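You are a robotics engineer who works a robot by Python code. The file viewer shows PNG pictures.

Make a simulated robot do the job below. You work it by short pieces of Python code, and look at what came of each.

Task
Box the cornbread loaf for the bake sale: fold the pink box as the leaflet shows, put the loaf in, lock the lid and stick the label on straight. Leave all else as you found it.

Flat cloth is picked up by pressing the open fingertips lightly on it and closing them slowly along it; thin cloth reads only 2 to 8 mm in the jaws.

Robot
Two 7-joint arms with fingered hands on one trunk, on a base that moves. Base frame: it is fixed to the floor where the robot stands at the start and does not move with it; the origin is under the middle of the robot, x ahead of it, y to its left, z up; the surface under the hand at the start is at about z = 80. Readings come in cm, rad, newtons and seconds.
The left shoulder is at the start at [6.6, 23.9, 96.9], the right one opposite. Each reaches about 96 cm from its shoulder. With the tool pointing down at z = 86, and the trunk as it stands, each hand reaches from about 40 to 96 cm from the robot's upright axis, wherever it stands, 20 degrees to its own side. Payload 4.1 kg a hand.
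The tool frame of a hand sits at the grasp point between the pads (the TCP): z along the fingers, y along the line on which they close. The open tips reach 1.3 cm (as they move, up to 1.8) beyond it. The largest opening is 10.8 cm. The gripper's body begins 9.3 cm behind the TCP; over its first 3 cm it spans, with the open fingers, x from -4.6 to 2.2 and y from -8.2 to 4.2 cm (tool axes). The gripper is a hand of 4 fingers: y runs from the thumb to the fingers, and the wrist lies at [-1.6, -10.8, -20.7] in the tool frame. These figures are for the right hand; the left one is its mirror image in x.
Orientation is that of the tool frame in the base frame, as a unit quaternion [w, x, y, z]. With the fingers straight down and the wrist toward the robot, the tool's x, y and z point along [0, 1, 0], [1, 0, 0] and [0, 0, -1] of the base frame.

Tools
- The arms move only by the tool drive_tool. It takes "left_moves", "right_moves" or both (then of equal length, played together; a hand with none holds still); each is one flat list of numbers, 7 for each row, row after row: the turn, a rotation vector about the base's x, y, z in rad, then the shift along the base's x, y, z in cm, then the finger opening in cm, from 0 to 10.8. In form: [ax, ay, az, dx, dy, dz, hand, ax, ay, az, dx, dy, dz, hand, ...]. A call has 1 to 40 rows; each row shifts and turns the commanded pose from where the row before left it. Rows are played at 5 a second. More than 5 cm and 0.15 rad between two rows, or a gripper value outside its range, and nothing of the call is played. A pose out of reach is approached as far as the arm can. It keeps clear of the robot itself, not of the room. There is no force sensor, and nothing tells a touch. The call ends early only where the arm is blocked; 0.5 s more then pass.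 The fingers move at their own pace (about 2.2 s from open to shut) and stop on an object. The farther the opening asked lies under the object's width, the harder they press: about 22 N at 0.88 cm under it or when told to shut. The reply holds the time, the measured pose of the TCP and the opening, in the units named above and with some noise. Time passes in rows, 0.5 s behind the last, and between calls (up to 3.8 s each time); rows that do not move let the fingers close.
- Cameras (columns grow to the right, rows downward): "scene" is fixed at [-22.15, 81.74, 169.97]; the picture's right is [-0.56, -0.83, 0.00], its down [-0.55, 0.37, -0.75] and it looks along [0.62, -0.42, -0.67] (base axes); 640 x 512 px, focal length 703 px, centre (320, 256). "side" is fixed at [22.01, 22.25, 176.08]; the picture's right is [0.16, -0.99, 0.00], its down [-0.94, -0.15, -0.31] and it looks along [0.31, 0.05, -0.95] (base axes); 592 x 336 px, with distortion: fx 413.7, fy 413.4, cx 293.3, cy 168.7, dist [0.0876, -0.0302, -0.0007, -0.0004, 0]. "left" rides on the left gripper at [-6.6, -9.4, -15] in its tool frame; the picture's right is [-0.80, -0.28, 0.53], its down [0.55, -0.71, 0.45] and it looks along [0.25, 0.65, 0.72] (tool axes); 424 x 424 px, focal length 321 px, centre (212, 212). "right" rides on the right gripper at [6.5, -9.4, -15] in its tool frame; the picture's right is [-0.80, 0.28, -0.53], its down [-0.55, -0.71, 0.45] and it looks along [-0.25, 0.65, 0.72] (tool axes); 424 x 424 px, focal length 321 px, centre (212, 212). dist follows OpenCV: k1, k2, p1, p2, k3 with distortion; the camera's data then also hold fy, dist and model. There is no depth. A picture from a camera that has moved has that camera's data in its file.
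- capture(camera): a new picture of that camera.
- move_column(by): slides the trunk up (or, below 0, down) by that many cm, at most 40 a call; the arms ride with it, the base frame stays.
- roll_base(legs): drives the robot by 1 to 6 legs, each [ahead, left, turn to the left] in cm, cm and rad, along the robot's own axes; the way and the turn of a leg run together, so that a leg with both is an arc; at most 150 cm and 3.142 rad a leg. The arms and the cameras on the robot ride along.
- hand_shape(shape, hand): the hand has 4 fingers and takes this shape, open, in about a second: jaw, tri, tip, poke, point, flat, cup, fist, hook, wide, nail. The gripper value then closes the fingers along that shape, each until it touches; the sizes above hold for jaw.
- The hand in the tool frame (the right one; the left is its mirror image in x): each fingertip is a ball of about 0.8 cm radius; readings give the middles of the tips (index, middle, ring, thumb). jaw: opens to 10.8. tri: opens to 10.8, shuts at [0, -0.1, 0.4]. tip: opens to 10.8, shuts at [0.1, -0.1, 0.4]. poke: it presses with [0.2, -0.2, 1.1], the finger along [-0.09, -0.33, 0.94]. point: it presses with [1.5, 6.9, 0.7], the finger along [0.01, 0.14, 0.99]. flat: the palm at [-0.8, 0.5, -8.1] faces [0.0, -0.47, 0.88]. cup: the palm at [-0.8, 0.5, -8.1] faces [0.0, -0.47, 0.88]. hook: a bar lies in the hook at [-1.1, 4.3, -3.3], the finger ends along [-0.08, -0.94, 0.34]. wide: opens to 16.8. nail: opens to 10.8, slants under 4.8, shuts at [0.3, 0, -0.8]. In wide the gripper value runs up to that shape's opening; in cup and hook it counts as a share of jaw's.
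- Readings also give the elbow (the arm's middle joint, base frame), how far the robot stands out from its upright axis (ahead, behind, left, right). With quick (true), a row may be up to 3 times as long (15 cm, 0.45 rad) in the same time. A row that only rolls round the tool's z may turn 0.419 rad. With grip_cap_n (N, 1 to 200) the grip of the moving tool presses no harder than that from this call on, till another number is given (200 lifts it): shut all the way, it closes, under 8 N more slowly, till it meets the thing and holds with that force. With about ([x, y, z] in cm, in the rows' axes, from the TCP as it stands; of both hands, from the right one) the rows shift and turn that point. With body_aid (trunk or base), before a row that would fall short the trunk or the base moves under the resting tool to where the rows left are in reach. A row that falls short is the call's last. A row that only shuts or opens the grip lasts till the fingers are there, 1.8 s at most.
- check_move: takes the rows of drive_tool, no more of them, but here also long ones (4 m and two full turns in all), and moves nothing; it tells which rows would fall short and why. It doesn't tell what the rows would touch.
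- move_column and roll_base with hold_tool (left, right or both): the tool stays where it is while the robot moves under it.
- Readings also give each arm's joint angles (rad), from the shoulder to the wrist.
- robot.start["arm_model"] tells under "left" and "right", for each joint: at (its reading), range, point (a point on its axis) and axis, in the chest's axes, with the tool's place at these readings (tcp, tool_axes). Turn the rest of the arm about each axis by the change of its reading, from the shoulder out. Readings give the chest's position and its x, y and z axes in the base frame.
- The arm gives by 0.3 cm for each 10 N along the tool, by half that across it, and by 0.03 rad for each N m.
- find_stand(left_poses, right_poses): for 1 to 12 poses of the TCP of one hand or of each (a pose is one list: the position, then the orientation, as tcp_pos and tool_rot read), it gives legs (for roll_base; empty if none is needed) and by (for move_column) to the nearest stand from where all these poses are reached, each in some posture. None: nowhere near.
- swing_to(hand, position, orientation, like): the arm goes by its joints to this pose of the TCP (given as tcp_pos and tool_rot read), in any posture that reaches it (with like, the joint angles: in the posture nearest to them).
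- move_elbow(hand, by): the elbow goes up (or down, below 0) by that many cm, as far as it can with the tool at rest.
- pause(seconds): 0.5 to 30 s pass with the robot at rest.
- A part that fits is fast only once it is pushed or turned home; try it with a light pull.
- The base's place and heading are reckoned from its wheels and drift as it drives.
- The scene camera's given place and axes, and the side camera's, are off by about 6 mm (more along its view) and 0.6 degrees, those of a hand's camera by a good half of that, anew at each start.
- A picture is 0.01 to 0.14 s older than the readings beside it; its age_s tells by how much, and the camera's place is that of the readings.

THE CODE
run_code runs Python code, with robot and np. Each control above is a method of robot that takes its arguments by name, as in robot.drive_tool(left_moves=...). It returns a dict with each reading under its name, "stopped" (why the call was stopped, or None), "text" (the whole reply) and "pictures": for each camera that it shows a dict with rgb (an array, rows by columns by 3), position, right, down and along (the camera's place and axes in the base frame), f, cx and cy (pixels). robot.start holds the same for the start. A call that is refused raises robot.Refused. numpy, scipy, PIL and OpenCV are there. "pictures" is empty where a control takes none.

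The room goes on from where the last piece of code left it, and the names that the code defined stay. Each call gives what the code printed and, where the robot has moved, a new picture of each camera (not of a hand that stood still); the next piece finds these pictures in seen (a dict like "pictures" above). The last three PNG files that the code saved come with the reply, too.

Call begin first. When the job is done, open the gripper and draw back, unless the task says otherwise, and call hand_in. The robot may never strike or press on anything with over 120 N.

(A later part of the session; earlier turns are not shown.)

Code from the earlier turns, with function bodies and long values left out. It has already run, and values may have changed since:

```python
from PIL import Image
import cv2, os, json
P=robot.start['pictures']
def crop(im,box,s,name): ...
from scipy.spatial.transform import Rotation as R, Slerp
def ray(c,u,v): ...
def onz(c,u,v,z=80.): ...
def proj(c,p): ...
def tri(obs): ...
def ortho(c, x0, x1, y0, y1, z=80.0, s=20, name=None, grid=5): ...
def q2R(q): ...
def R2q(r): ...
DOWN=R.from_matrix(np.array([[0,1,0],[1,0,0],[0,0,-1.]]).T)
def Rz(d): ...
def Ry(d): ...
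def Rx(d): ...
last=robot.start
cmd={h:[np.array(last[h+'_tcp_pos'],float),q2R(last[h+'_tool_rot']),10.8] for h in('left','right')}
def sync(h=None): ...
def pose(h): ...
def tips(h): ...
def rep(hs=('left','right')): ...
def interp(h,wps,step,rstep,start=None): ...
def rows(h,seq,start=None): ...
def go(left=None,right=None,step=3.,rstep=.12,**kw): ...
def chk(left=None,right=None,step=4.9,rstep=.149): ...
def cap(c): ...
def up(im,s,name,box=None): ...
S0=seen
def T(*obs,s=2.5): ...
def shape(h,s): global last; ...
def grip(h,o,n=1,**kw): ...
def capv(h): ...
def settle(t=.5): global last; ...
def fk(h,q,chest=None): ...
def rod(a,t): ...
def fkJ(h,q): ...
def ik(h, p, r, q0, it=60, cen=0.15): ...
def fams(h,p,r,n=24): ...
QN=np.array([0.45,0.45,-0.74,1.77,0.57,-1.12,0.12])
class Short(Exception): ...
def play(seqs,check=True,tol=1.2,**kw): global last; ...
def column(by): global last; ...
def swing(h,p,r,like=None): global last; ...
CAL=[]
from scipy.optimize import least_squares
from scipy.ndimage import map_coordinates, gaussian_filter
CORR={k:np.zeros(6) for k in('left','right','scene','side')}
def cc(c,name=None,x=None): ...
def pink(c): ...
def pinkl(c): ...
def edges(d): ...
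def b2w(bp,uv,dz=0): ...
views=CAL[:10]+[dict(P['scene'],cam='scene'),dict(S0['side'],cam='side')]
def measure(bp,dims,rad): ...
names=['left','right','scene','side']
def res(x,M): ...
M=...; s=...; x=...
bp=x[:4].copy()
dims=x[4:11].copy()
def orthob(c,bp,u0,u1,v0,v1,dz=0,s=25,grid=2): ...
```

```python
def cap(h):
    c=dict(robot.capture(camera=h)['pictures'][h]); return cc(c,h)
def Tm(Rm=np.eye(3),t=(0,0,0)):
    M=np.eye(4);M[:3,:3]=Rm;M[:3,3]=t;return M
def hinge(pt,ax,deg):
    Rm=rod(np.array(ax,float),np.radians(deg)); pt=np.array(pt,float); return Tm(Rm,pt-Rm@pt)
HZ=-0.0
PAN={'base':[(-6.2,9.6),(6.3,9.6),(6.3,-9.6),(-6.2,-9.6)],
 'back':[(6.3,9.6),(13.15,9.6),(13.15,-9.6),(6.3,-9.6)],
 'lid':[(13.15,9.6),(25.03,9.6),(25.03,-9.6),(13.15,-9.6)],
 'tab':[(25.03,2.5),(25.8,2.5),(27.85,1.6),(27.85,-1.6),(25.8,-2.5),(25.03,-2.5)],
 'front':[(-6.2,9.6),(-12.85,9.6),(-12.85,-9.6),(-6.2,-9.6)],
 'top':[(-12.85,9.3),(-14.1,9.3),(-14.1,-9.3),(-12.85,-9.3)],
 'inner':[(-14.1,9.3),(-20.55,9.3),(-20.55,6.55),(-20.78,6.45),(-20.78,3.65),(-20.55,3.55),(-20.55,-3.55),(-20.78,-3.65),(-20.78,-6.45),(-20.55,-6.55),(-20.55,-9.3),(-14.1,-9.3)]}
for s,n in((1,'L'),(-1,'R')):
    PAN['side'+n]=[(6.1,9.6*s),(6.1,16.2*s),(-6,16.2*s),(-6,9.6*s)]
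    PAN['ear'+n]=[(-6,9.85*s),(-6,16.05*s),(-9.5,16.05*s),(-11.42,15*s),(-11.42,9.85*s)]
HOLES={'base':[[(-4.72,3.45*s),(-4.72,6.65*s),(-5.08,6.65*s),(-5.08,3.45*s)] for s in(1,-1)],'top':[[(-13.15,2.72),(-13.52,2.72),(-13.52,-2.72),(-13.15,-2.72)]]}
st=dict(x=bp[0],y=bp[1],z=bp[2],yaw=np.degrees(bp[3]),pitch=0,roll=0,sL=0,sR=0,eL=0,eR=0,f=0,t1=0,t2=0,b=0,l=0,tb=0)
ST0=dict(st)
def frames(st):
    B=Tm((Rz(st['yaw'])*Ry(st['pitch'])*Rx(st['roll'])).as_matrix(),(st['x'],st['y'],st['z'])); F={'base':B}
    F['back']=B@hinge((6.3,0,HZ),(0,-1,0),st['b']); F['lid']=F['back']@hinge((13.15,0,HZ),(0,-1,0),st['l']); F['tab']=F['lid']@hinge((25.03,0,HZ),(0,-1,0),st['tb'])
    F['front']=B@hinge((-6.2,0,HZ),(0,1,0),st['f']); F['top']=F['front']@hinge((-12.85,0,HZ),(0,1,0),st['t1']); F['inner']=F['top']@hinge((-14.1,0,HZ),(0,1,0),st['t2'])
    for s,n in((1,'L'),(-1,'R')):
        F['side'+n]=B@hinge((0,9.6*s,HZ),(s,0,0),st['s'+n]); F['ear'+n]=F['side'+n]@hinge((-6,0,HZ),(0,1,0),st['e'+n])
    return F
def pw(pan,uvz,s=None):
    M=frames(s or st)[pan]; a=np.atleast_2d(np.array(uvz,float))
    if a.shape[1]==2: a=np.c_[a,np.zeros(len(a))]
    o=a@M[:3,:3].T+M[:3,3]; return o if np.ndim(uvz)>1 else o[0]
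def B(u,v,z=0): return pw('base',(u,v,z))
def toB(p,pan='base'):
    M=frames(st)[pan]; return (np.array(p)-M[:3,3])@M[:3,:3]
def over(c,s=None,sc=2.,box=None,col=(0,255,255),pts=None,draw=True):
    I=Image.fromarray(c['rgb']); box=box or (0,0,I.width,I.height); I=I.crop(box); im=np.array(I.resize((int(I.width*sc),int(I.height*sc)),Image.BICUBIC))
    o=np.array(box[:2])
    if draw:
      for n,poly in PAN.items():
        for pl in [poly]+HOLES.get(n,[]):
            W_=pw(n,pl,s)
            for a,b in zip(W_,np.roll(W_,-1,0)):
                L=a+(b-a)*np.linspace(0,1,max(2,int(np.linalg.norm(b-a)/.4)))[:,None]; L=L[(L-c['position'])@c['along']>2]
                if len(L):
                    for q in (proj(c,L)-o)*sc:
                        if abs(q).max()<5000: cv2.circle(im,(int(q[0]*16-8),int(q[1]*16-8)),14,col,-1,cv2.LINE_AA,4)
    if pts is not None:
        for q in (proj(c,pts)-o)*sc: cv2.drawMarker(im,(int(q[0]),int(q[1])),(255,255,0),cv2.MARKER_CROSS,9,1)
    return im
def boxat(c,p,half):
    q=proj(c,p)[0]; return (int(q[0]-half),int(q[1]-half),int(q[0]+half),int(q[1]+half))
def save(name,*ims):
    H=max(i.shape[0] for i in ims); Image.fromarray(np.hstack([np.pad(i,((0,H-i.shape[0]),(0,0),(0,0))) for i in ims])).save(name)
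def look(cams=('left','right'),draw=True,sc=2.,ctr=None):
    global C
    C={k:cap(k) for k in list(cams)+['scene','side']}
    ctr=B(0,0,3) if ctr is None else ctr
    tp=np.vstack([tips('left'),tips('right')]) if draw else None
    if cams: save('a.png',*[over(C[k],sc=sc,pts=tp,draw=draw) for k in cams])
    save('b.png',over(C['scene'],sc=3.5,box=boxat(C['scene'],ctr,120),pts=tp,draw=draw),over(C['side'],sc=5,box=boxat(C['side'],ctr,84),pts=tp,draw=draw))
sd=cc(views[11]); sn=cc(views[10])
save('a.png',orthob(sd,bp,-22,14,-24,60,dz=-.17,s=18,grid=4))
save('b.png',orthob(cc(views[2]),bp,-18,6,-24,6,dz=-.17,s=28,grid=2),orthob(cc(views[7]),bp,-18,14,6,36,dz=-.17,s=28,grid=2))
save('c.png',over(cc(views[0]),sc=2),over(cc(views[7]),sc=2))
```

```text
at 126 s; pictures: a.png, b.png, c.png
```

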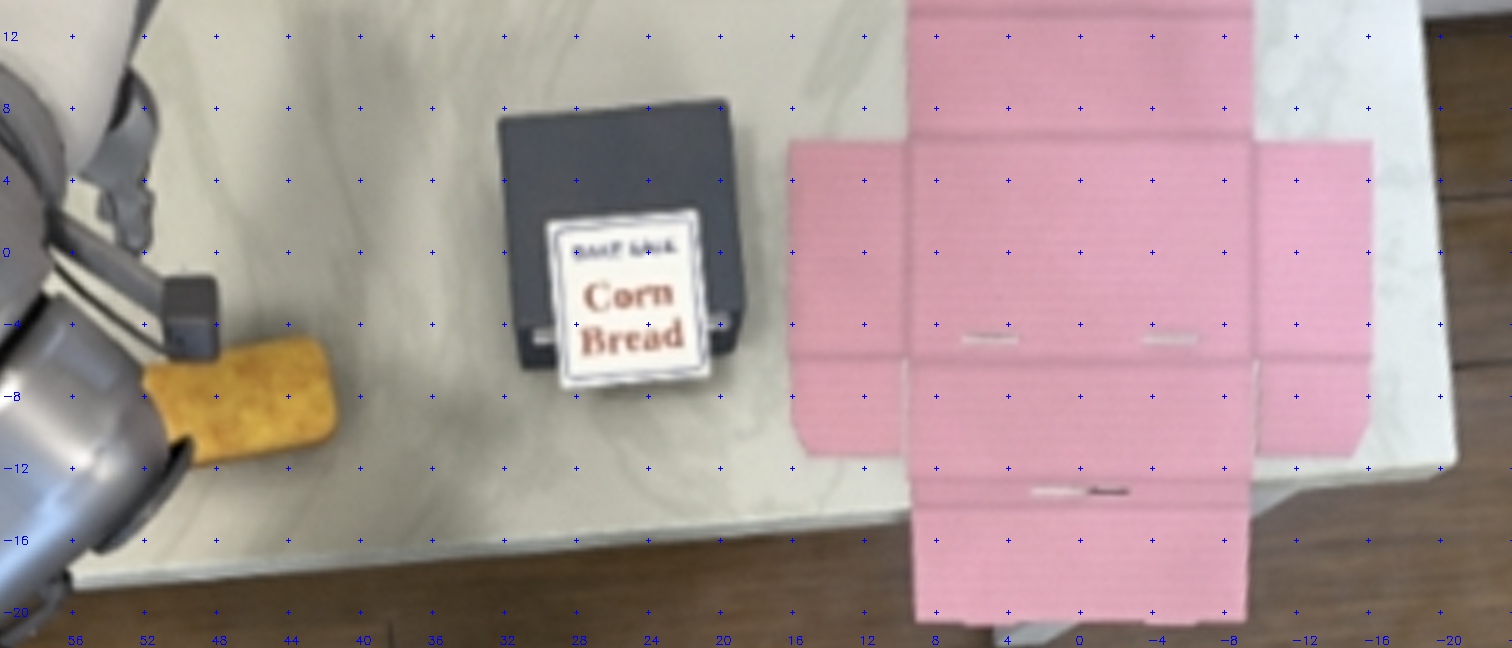

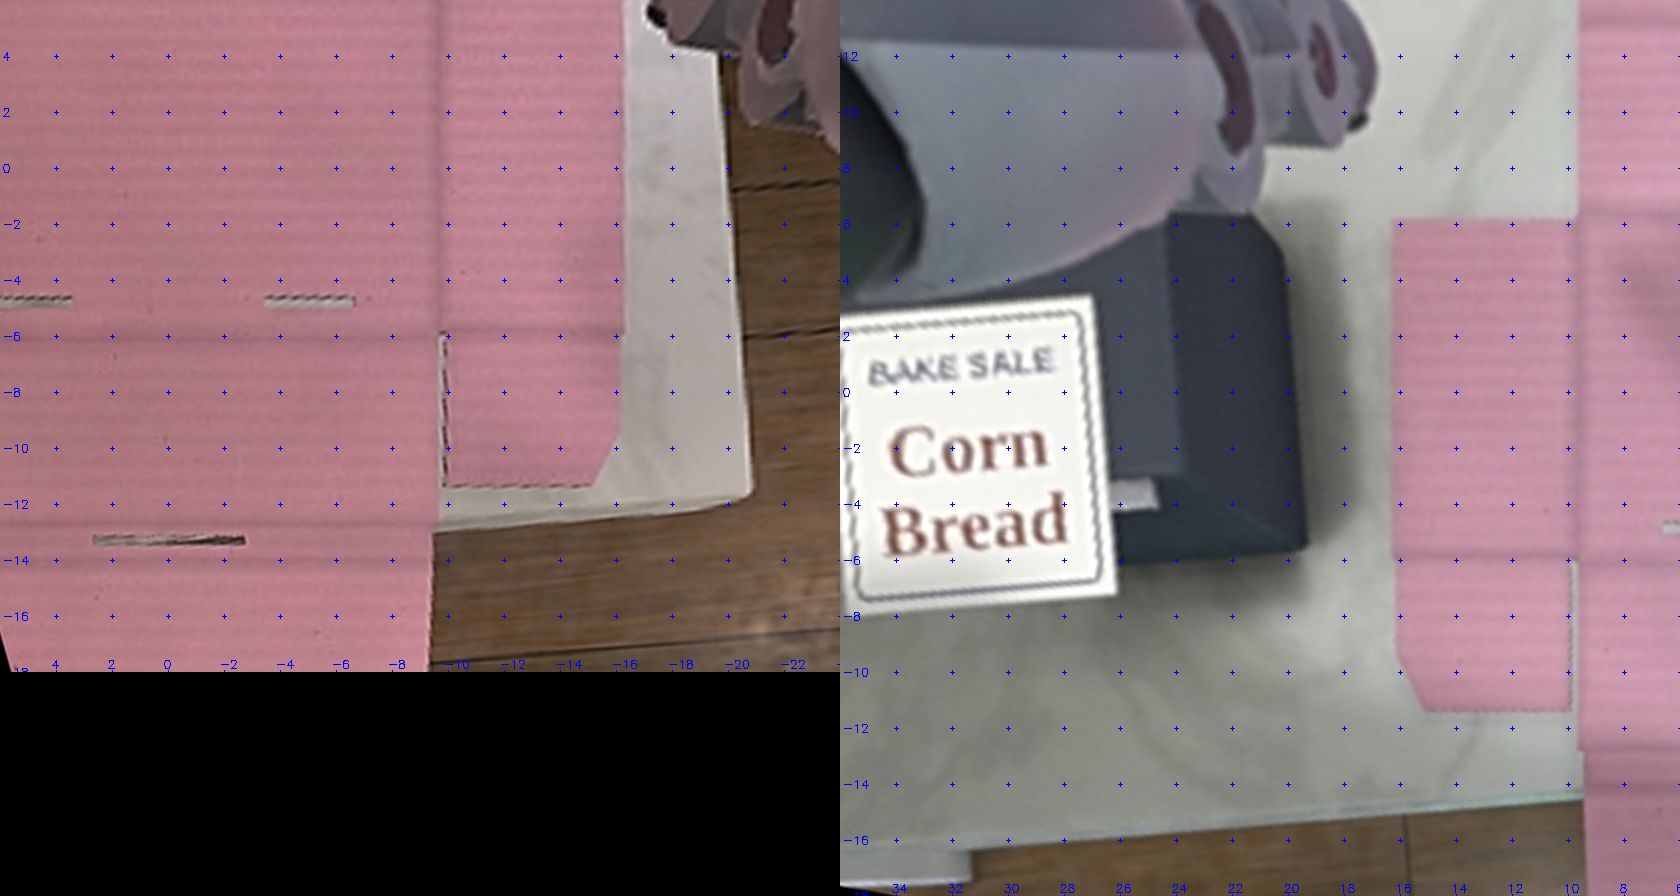

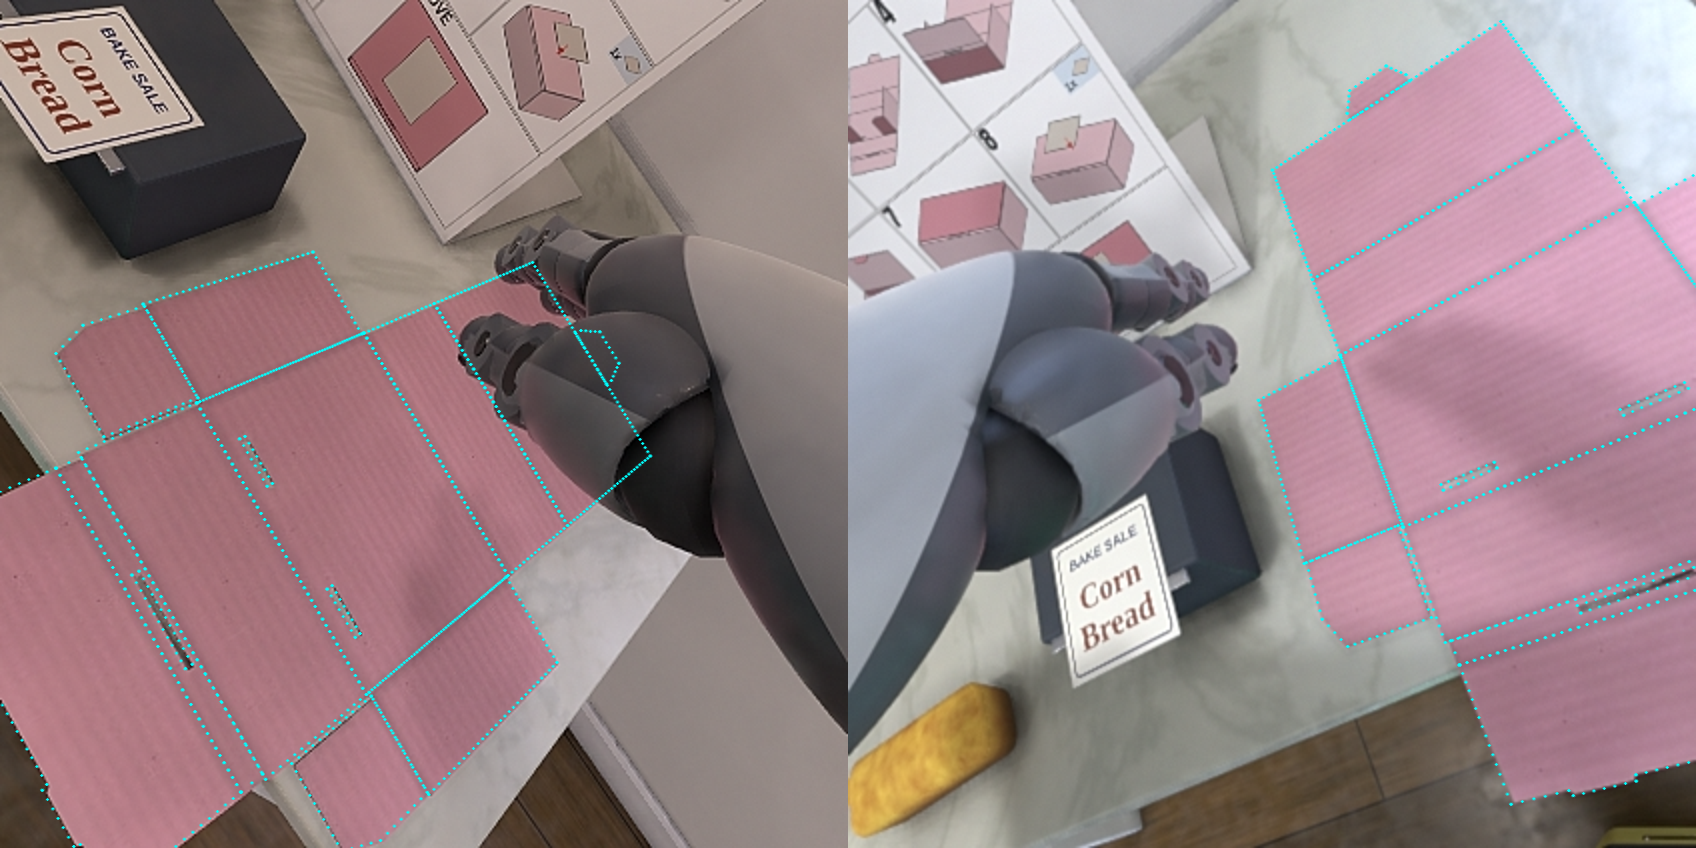

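```python
TY=15.7; TO=B(-11.7,-20.8,-.17)
def TT(a,b,z=0): return TO+Rz(TY).apply([a,b,z])
def toT(p): return Rz(-TY).apply(np.array(p)-TO)
print(TO,toT(B(0,0)))
def HR(yaw,pitch=0,roll=0,base=None):
    # hand orientation: yaw relative to the box, pitch up (fingers forward)
    return Rz((st['yaw'] if base is None else base)+yaw)*Ry(-pitch)*Rx(roll)*DOWN
def fine(h,p=None,r=None,n=2):
    # trim the command so that the measured pose equals the wanted one (free air only)
    p=cmd[h][0].copy() if p is None else np.array(p,float); r=cmd[h][1] if r is None else r
    for i in range(n):
        sync(h)
        if np.linalg.norm(cmd[h][0]-p)<.06 and (cmd[h][1]*r.inv()).magnitude()<.004: break
        play({h:interp(h,[(p,r)],3,.1)},check=False)
    cmd[h][0]=p; cmd[h][1]=r
shape('left','jaw'); grip('left',5)
rL=HR(-45)
go(left=[([48,25,100],rL),(B(3,1,12),rL),(B(3,1,3),rL)],right=[(B(-8,-32,12),HR(60))]); fine('left'); rep()
print(tips('left'))
for z in(1.7,1.5,1.3,1.1,.9,.7):
    go(left=[(B(3,1,z),rL)]); print(z,toB(pose('left')[0]),toB(tips('left'))[:,2],last['left_opening'])
look()
```

```text
[ 55.26 -19.31  80.  ] [13.32 19.8   0.17]
left pos [65.52  4.9  83.21] err [ 0.04 -0.02  0.04] rerr [-0.32  0.35 -0.17] open 4.95 j [ 0.49  0.24 -0.61  1.59  0.38 -1.19  0.18]
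right pos [ 61.23 -29.65  92.24] err [ 0.18 -0.07  0.07] rerr [0.36 0.06 0.35] open 10.37 j [ 0.89  1.2  -1.12  1.76  1.78 -0.79 -0.71]
[[67.75  2.27 82.71]
 [68.77  3.86 82.74]
 [69.81  5.23 83.15]
 [62.98  6.93 82.97]]
1.7 [2.91 1.01 1.86] [1.36 1.39 1.8  1.63] 4.95
1.5 [3.01 1.1  1.67] [1.17 1.2  1.61 1.44] 4.95
1.3 [3.02 1.04 1.42] [0.92 0.95 1.36 1.19] 4.95
1.1 [3.05 1.   1.37] [0.96 0.9  1.31 1.14] 5.09
0.9 [3.04 0.76 1.31] [0.8  0.86 1.26 1.  ] 5.01
0.7 [3.07 0.88 1.3 ] [0.91 0.88 1.26 0.95] 4.83
at 139 s; pictures: scene, right, left, side, a.png, b.png
```

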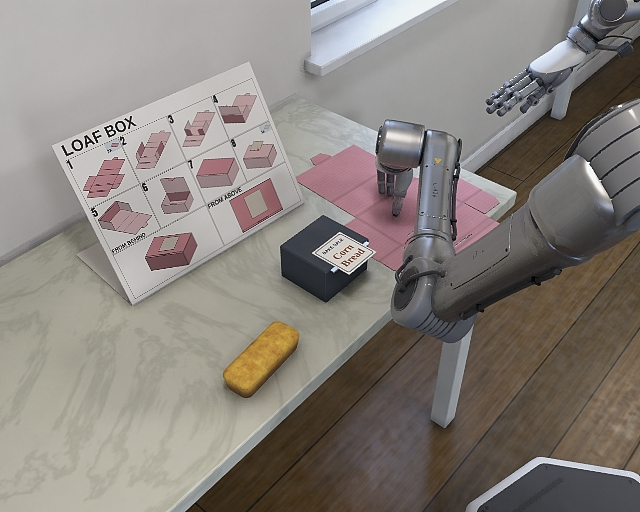

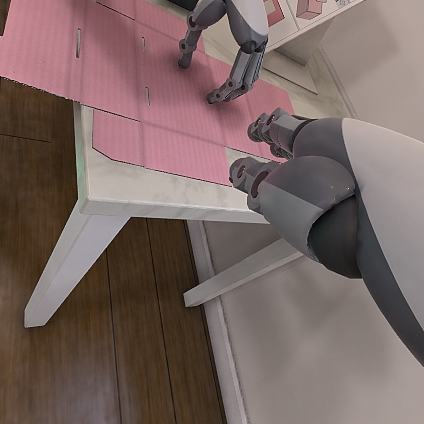

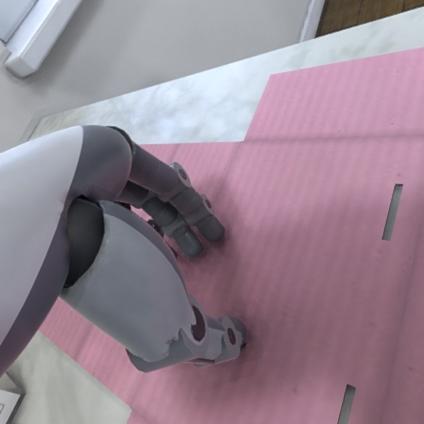

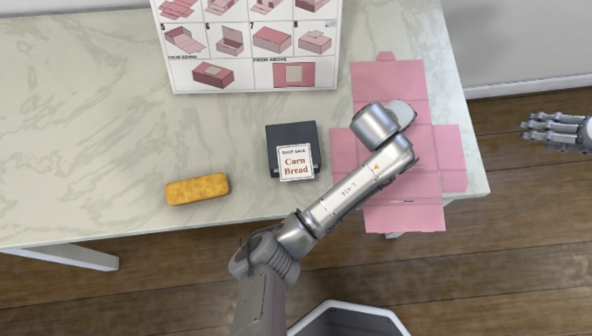

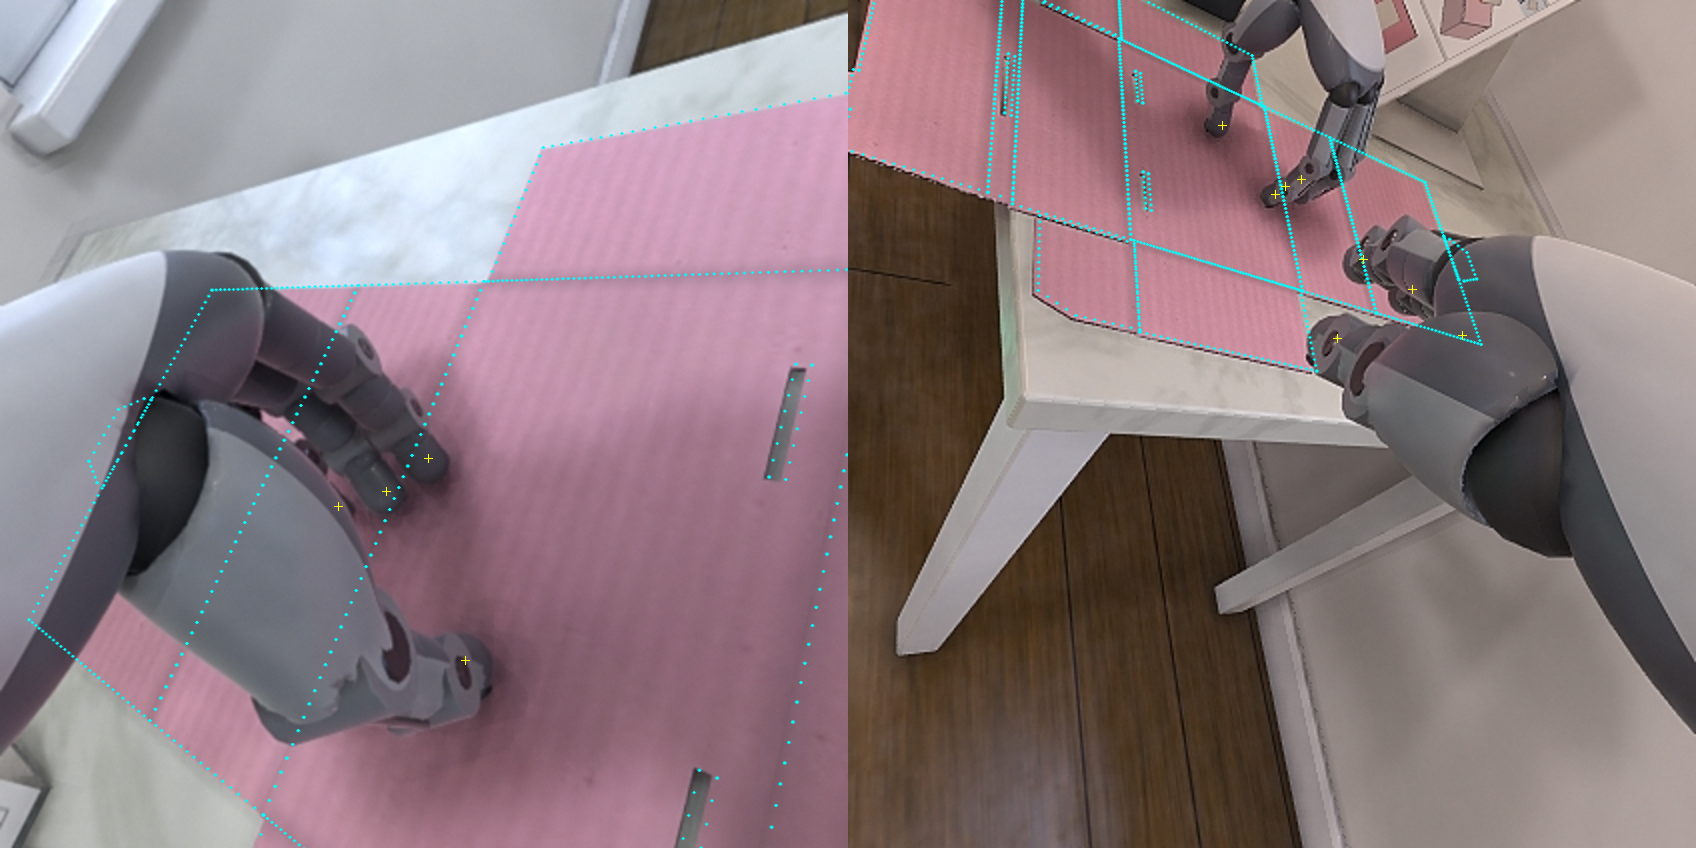

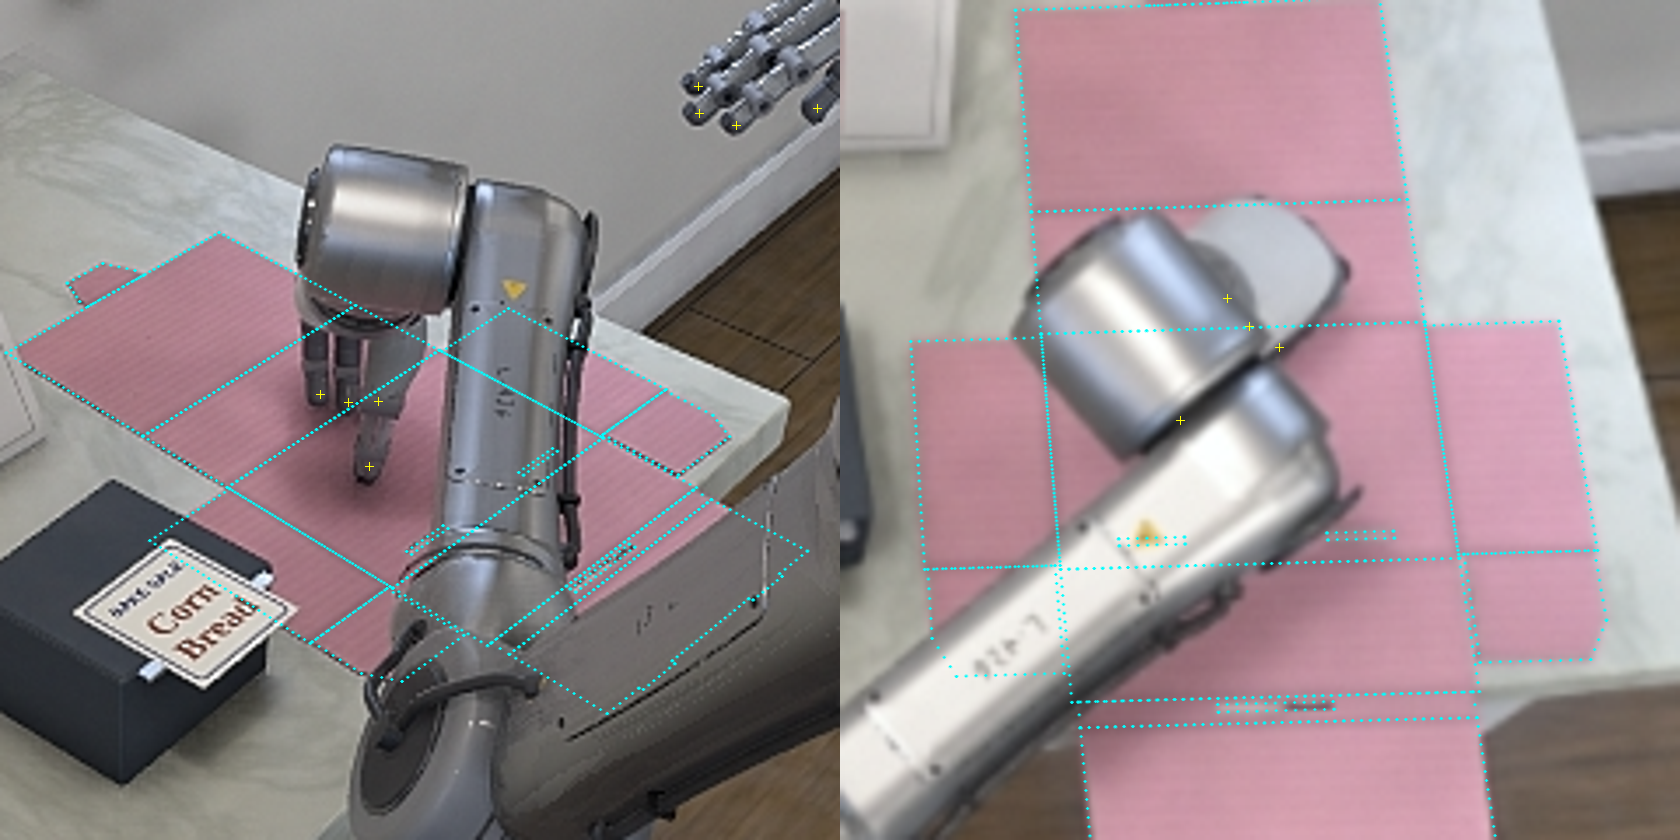

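```python
go(left=[(B(3,1,.9),rL)])
t=TT(2.2,19.8); st.update(x=t[0],y=t[1],yaw=TY)
go(left=[(B(3,1,.9),HR(-45))],step=.8)
go(right=[(B(-6,-30,10),HR(60))]); rep()
look()
```

```text
left pos [54.71  2.11 81.52] err [ 0.08 -0.01  0.45] rerr [-0.1  -0.06  0.07] open 5.0 j [ 0.27  0.21 -0.75  1.83  0.11 -1.25  0.39]
right pos [ 54.61 -30.3   90.33] err [ 0.25 -0.15  0.16] rerr [ 0.23 -0.03 -0.06] open 10.37 j [ 0.79  1.29 -1.13  1.93  1.76 -0.72 -0.75]
at 143 s; pictures: scene, right, left, side, a.png, b.png
```

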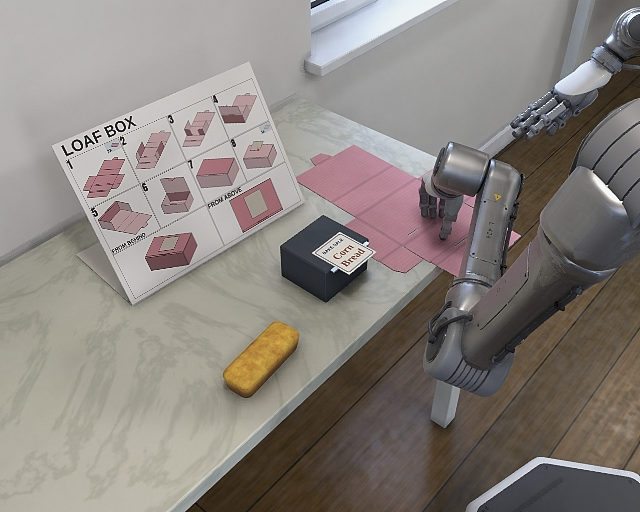

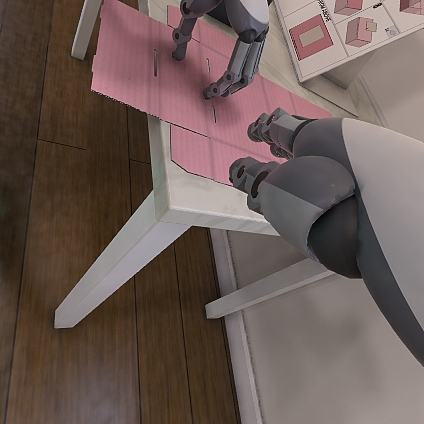

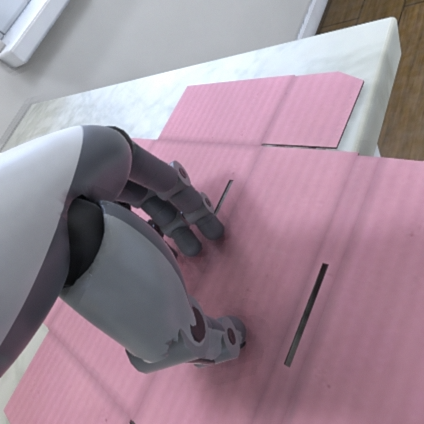

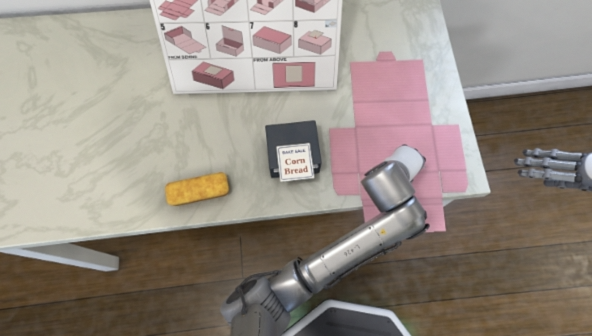

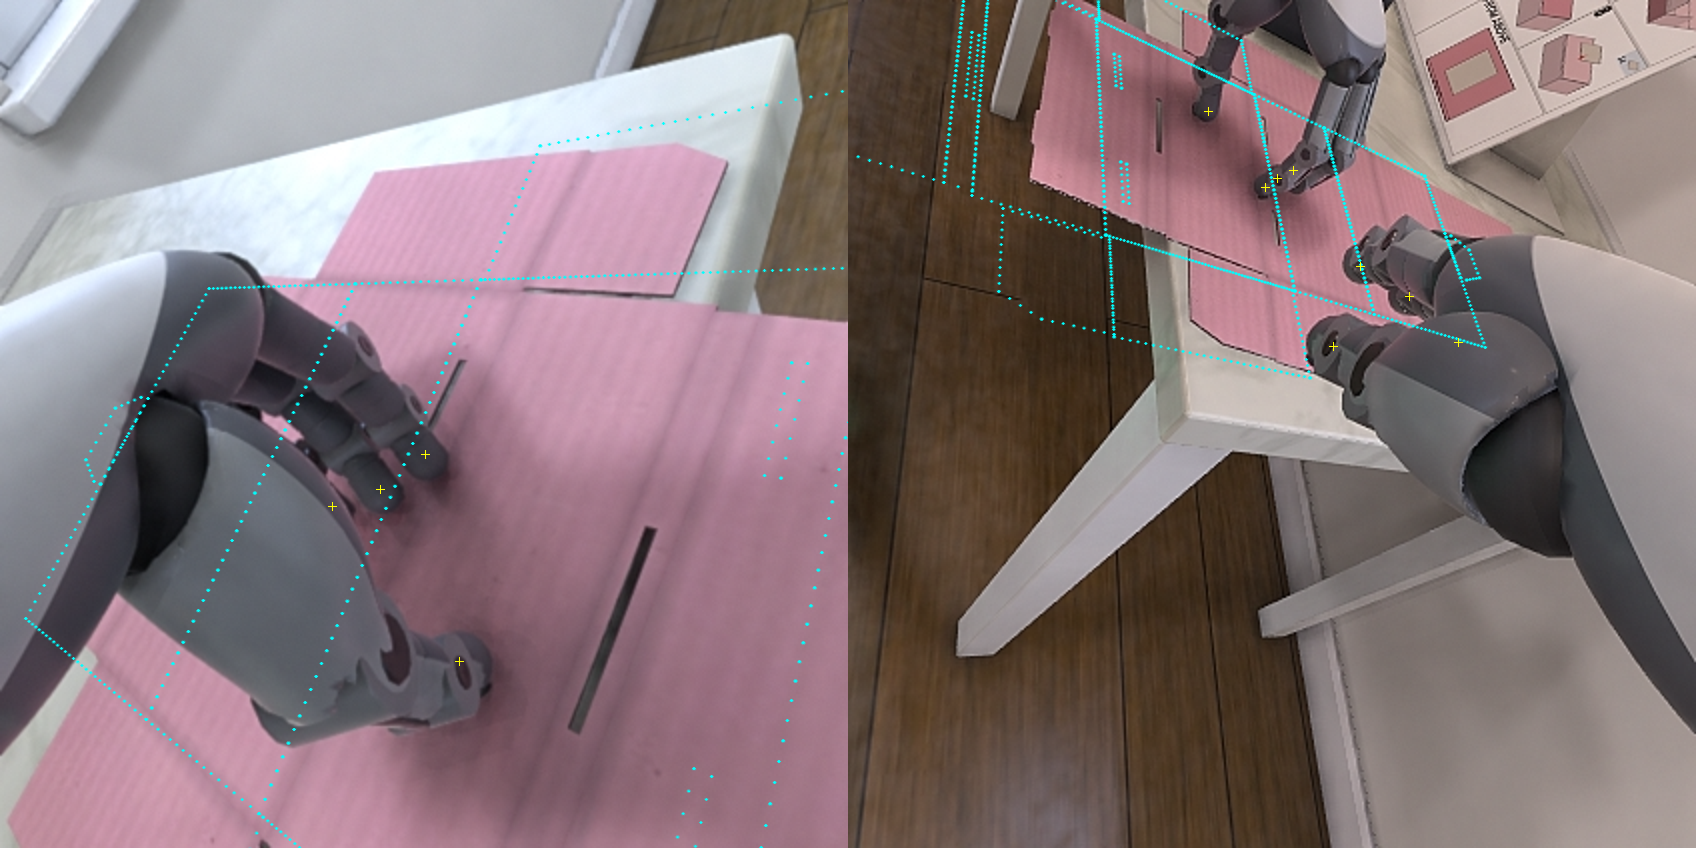

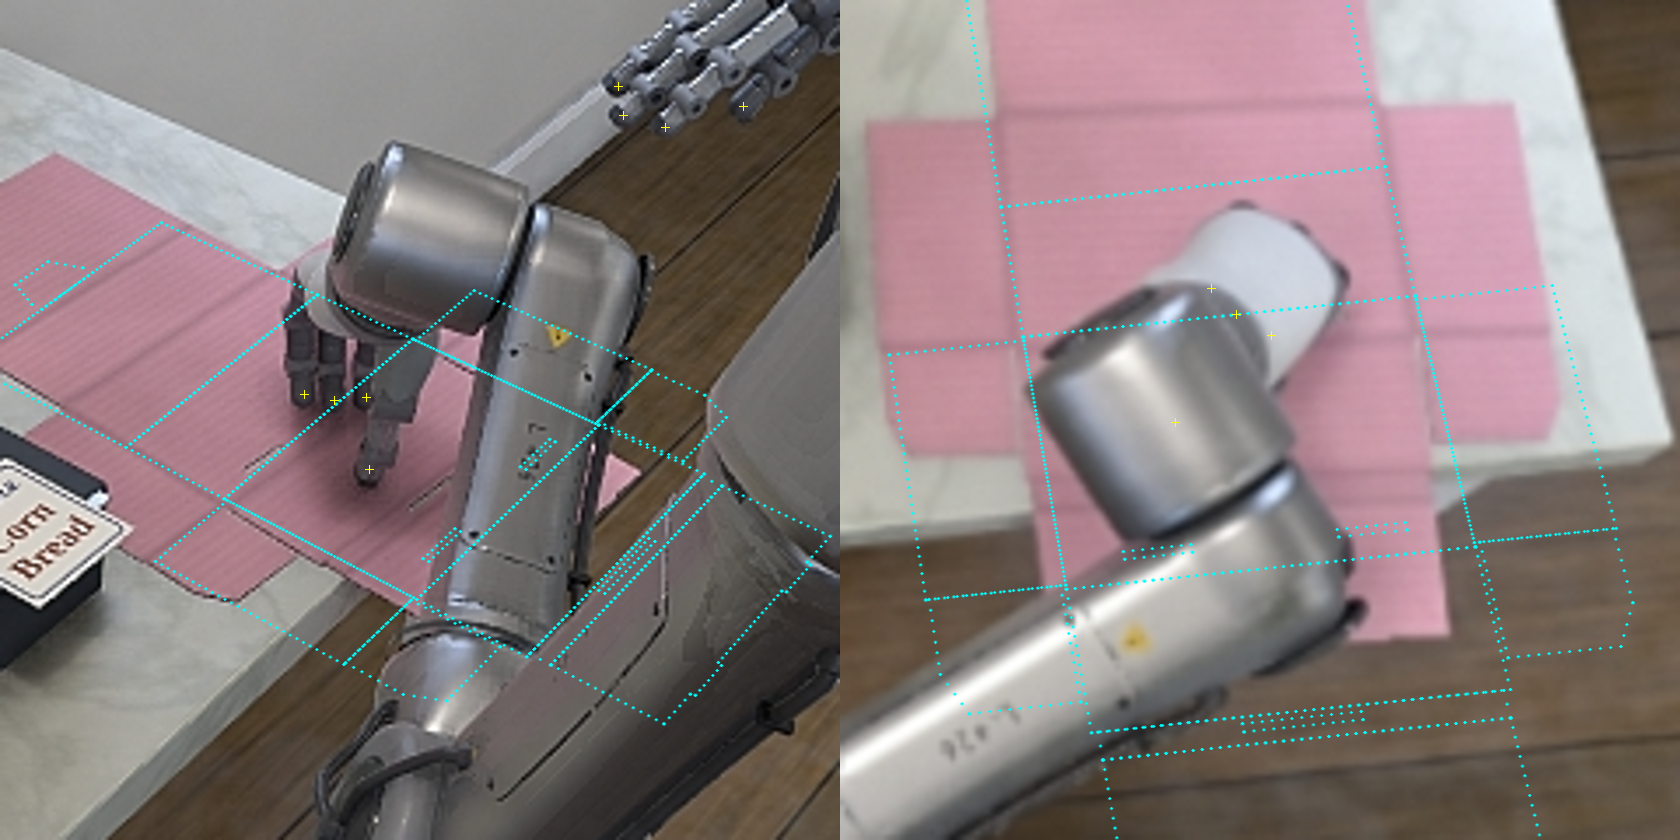

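```python
p=cmd['left'][0]; go(left=[(p+[0,0,8],None)])
st.update(ST0)
def at(p,r,pt,o=None): return (np.array(p,float)-r.apply(pt),r,o)
def mir(h,pt): return np.array(pt,float)*([-1,1,1] if h=='left' else [1,1,1])
FM=np.array([-1.08,11.43,-2.15])  # flat: middle tip (right hand)
shape('left','flat'); print(last['left_fingertips'])
rL=HR(-30,-5); fm=np.array(last['left_fingertips'][1])
go(left=[at(B(4,0,6),rL,fm),at(B(4,0,2),rL,fm)]); fine('left')
for z in(1.1,.8,.5,.2):
    go(left=[at(B(4,0,z),rL,fm)]); print(z,pose('left')[0]-cmd['left'][0],toB(tips('left'))[:,2])
go(left=[at(B(1,0,.2),rL,fm)],step=.6); print(toB(tips('left')))
look()
```

```text
[[-1.17, 9.95, -2.1], [1.13, 11.2, -1.79], [3.44, 10.17, -2.18], [-1.32, 5.16, -2.82]]
1.1 [-0.03  0.04 -0.04] [1.65 1.34 1.85 2.74]
0.8 [-0.11 -0.08 -0.16] [1.23 0.92 1.43 2.32]
0.5 [ 0.06 -0.05 -0.1 ] [1.03 0.75 1.22 2.1 ]
0.2 [-0.13 -0.02 -0.05] [0.85 0.56 1.04 1.89]
[[-0.88 -1.46  1.02]
 [ 1.38 -0.1   0.56]
 [ 1.62  2.52  1.05]
 [-5.24  0.76  1.87]]
at 152 s; pictures: scene, left, side, a.png, b.png
```

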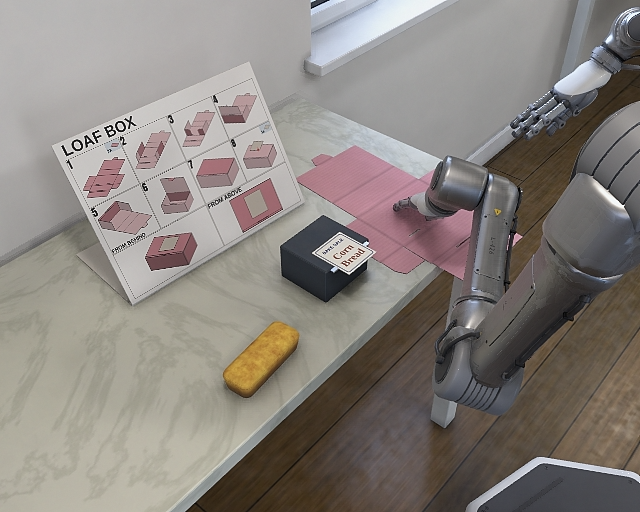

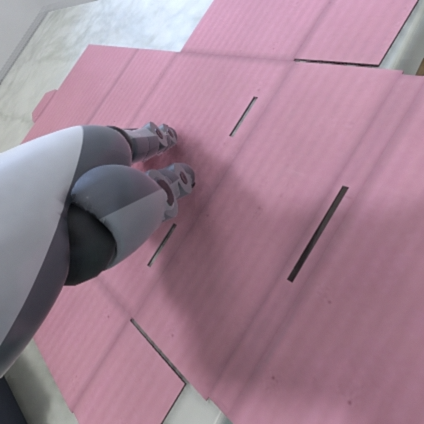

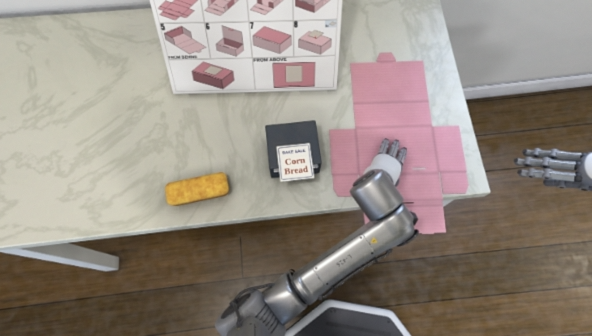

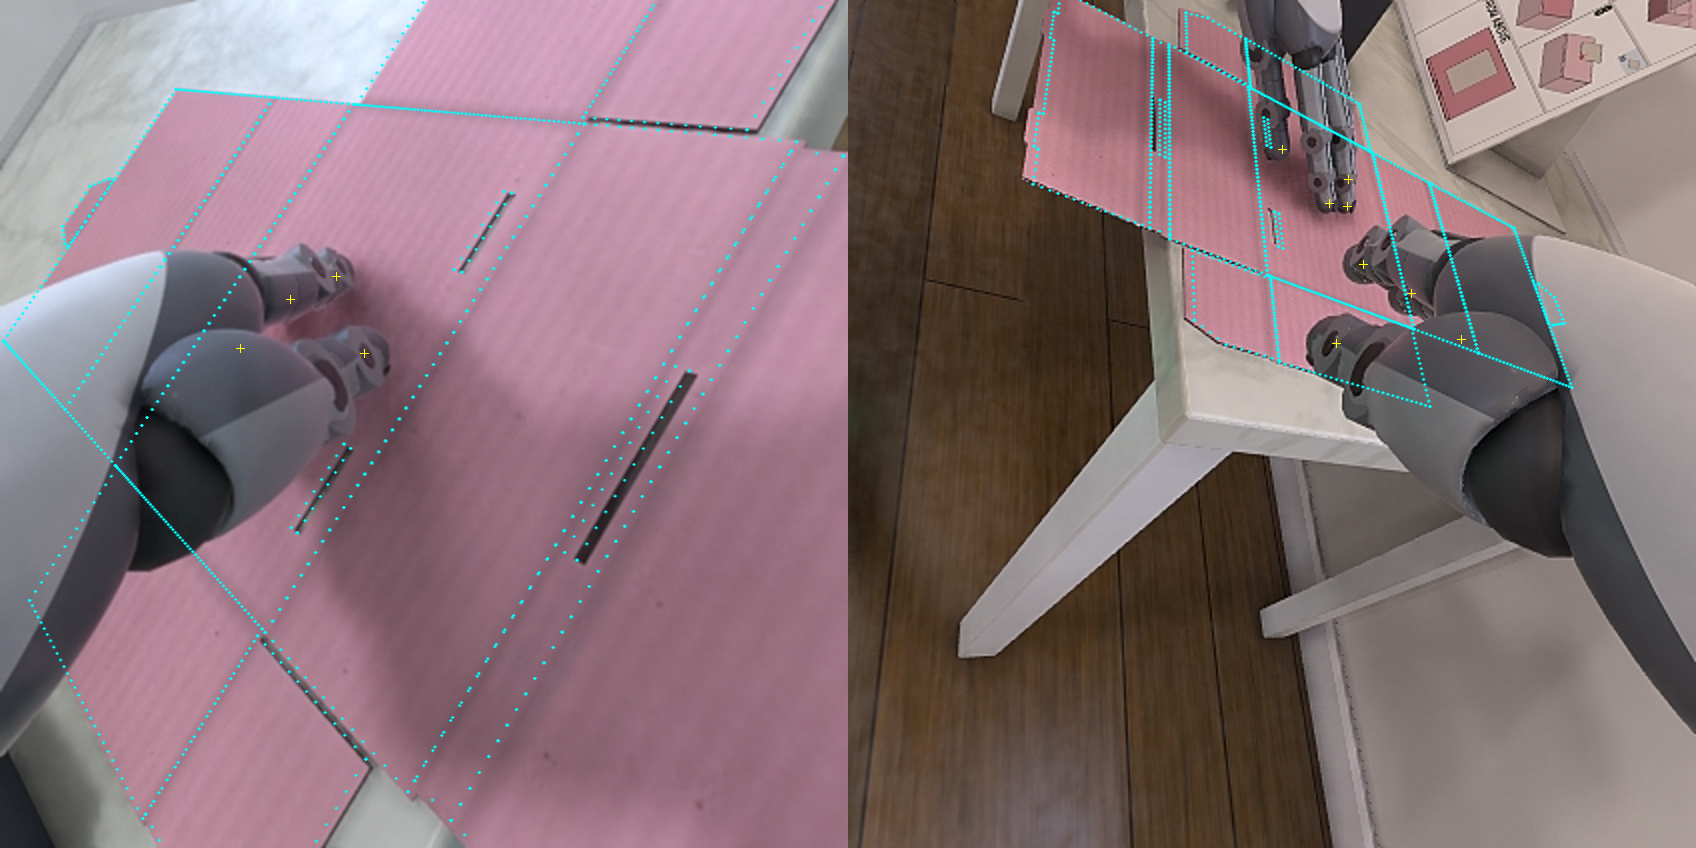

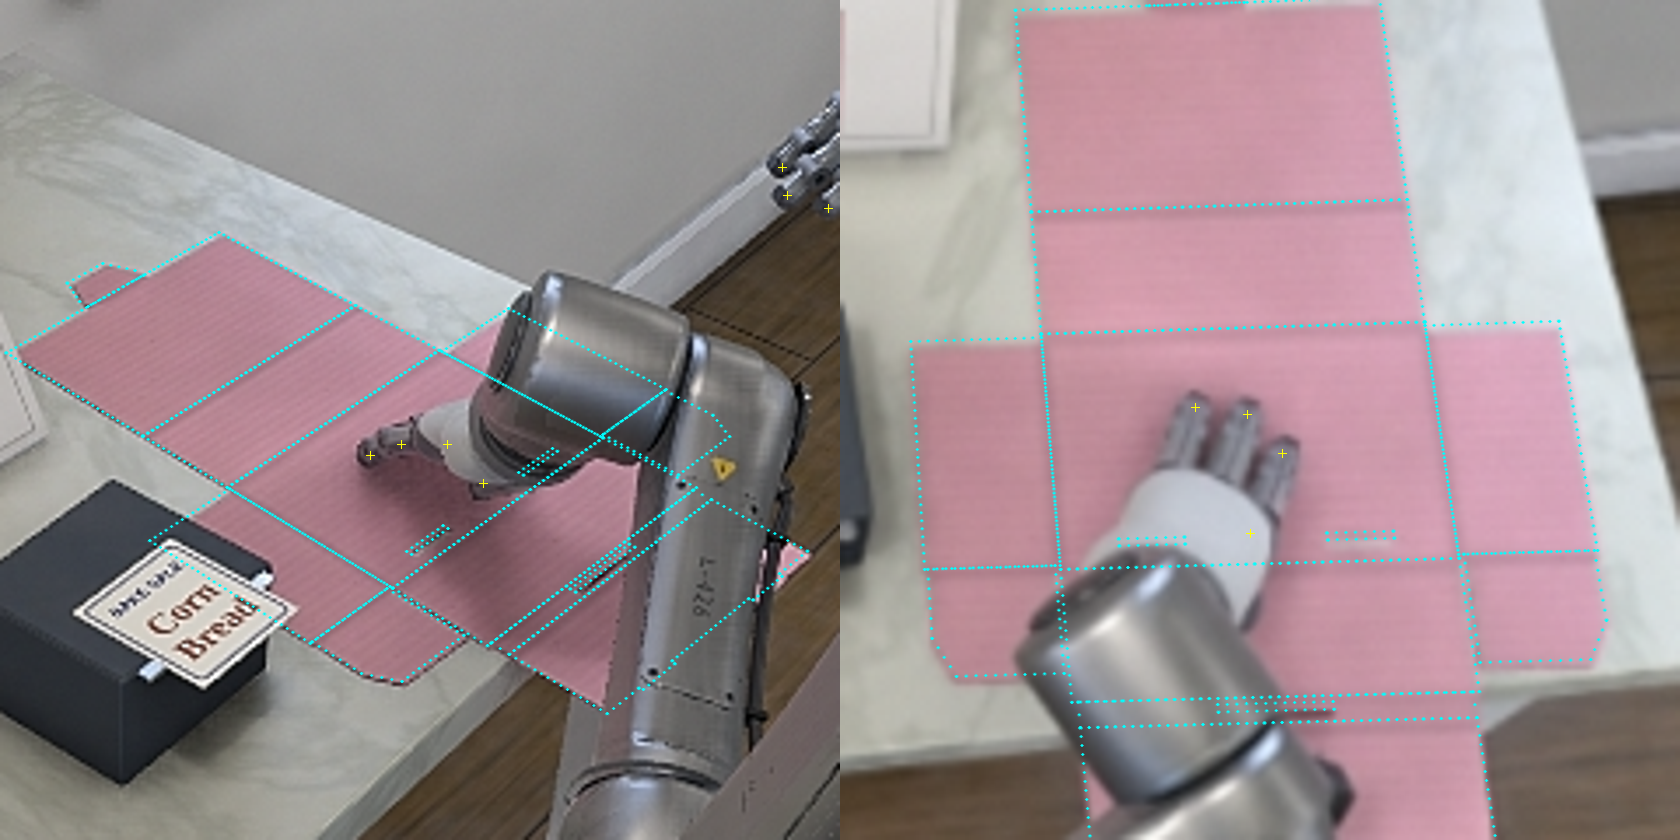

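```python
rL=HR(-30,-12)
go(left=[at(B(4,0,2),rL,fm)]); 
go(left=[at(B(4,0,-.8),rL,fm)],step=.6); print(pose('left')[0]-cmd['left'][0]); print(toB(tips('left')))
go(left=[at(B(1,0,-.8),rL,fm)],step=.5); print(pose('left')[0]-cmd['left'][0]); print(toB(tips('left')))
look()
```

```text
[-0.01 -0.18  0.37]
[[ 2.18 -1.72  0.97]
 [ 4.57 -0.32  0.56]
 [ 4.67  2.27  0.96]
 [-2.11  0.45  2.23]]
[ 0.22 -0.01  0.19]
[[-0.55 -1.86  0.71]
 [ 2.08 -0.43  0.58]
 [ 1.92  2.34  0.66]
 [-4.86  0.53  1.98]]
at 156 s; pictures: scene, left, side, a.png, b.png
```

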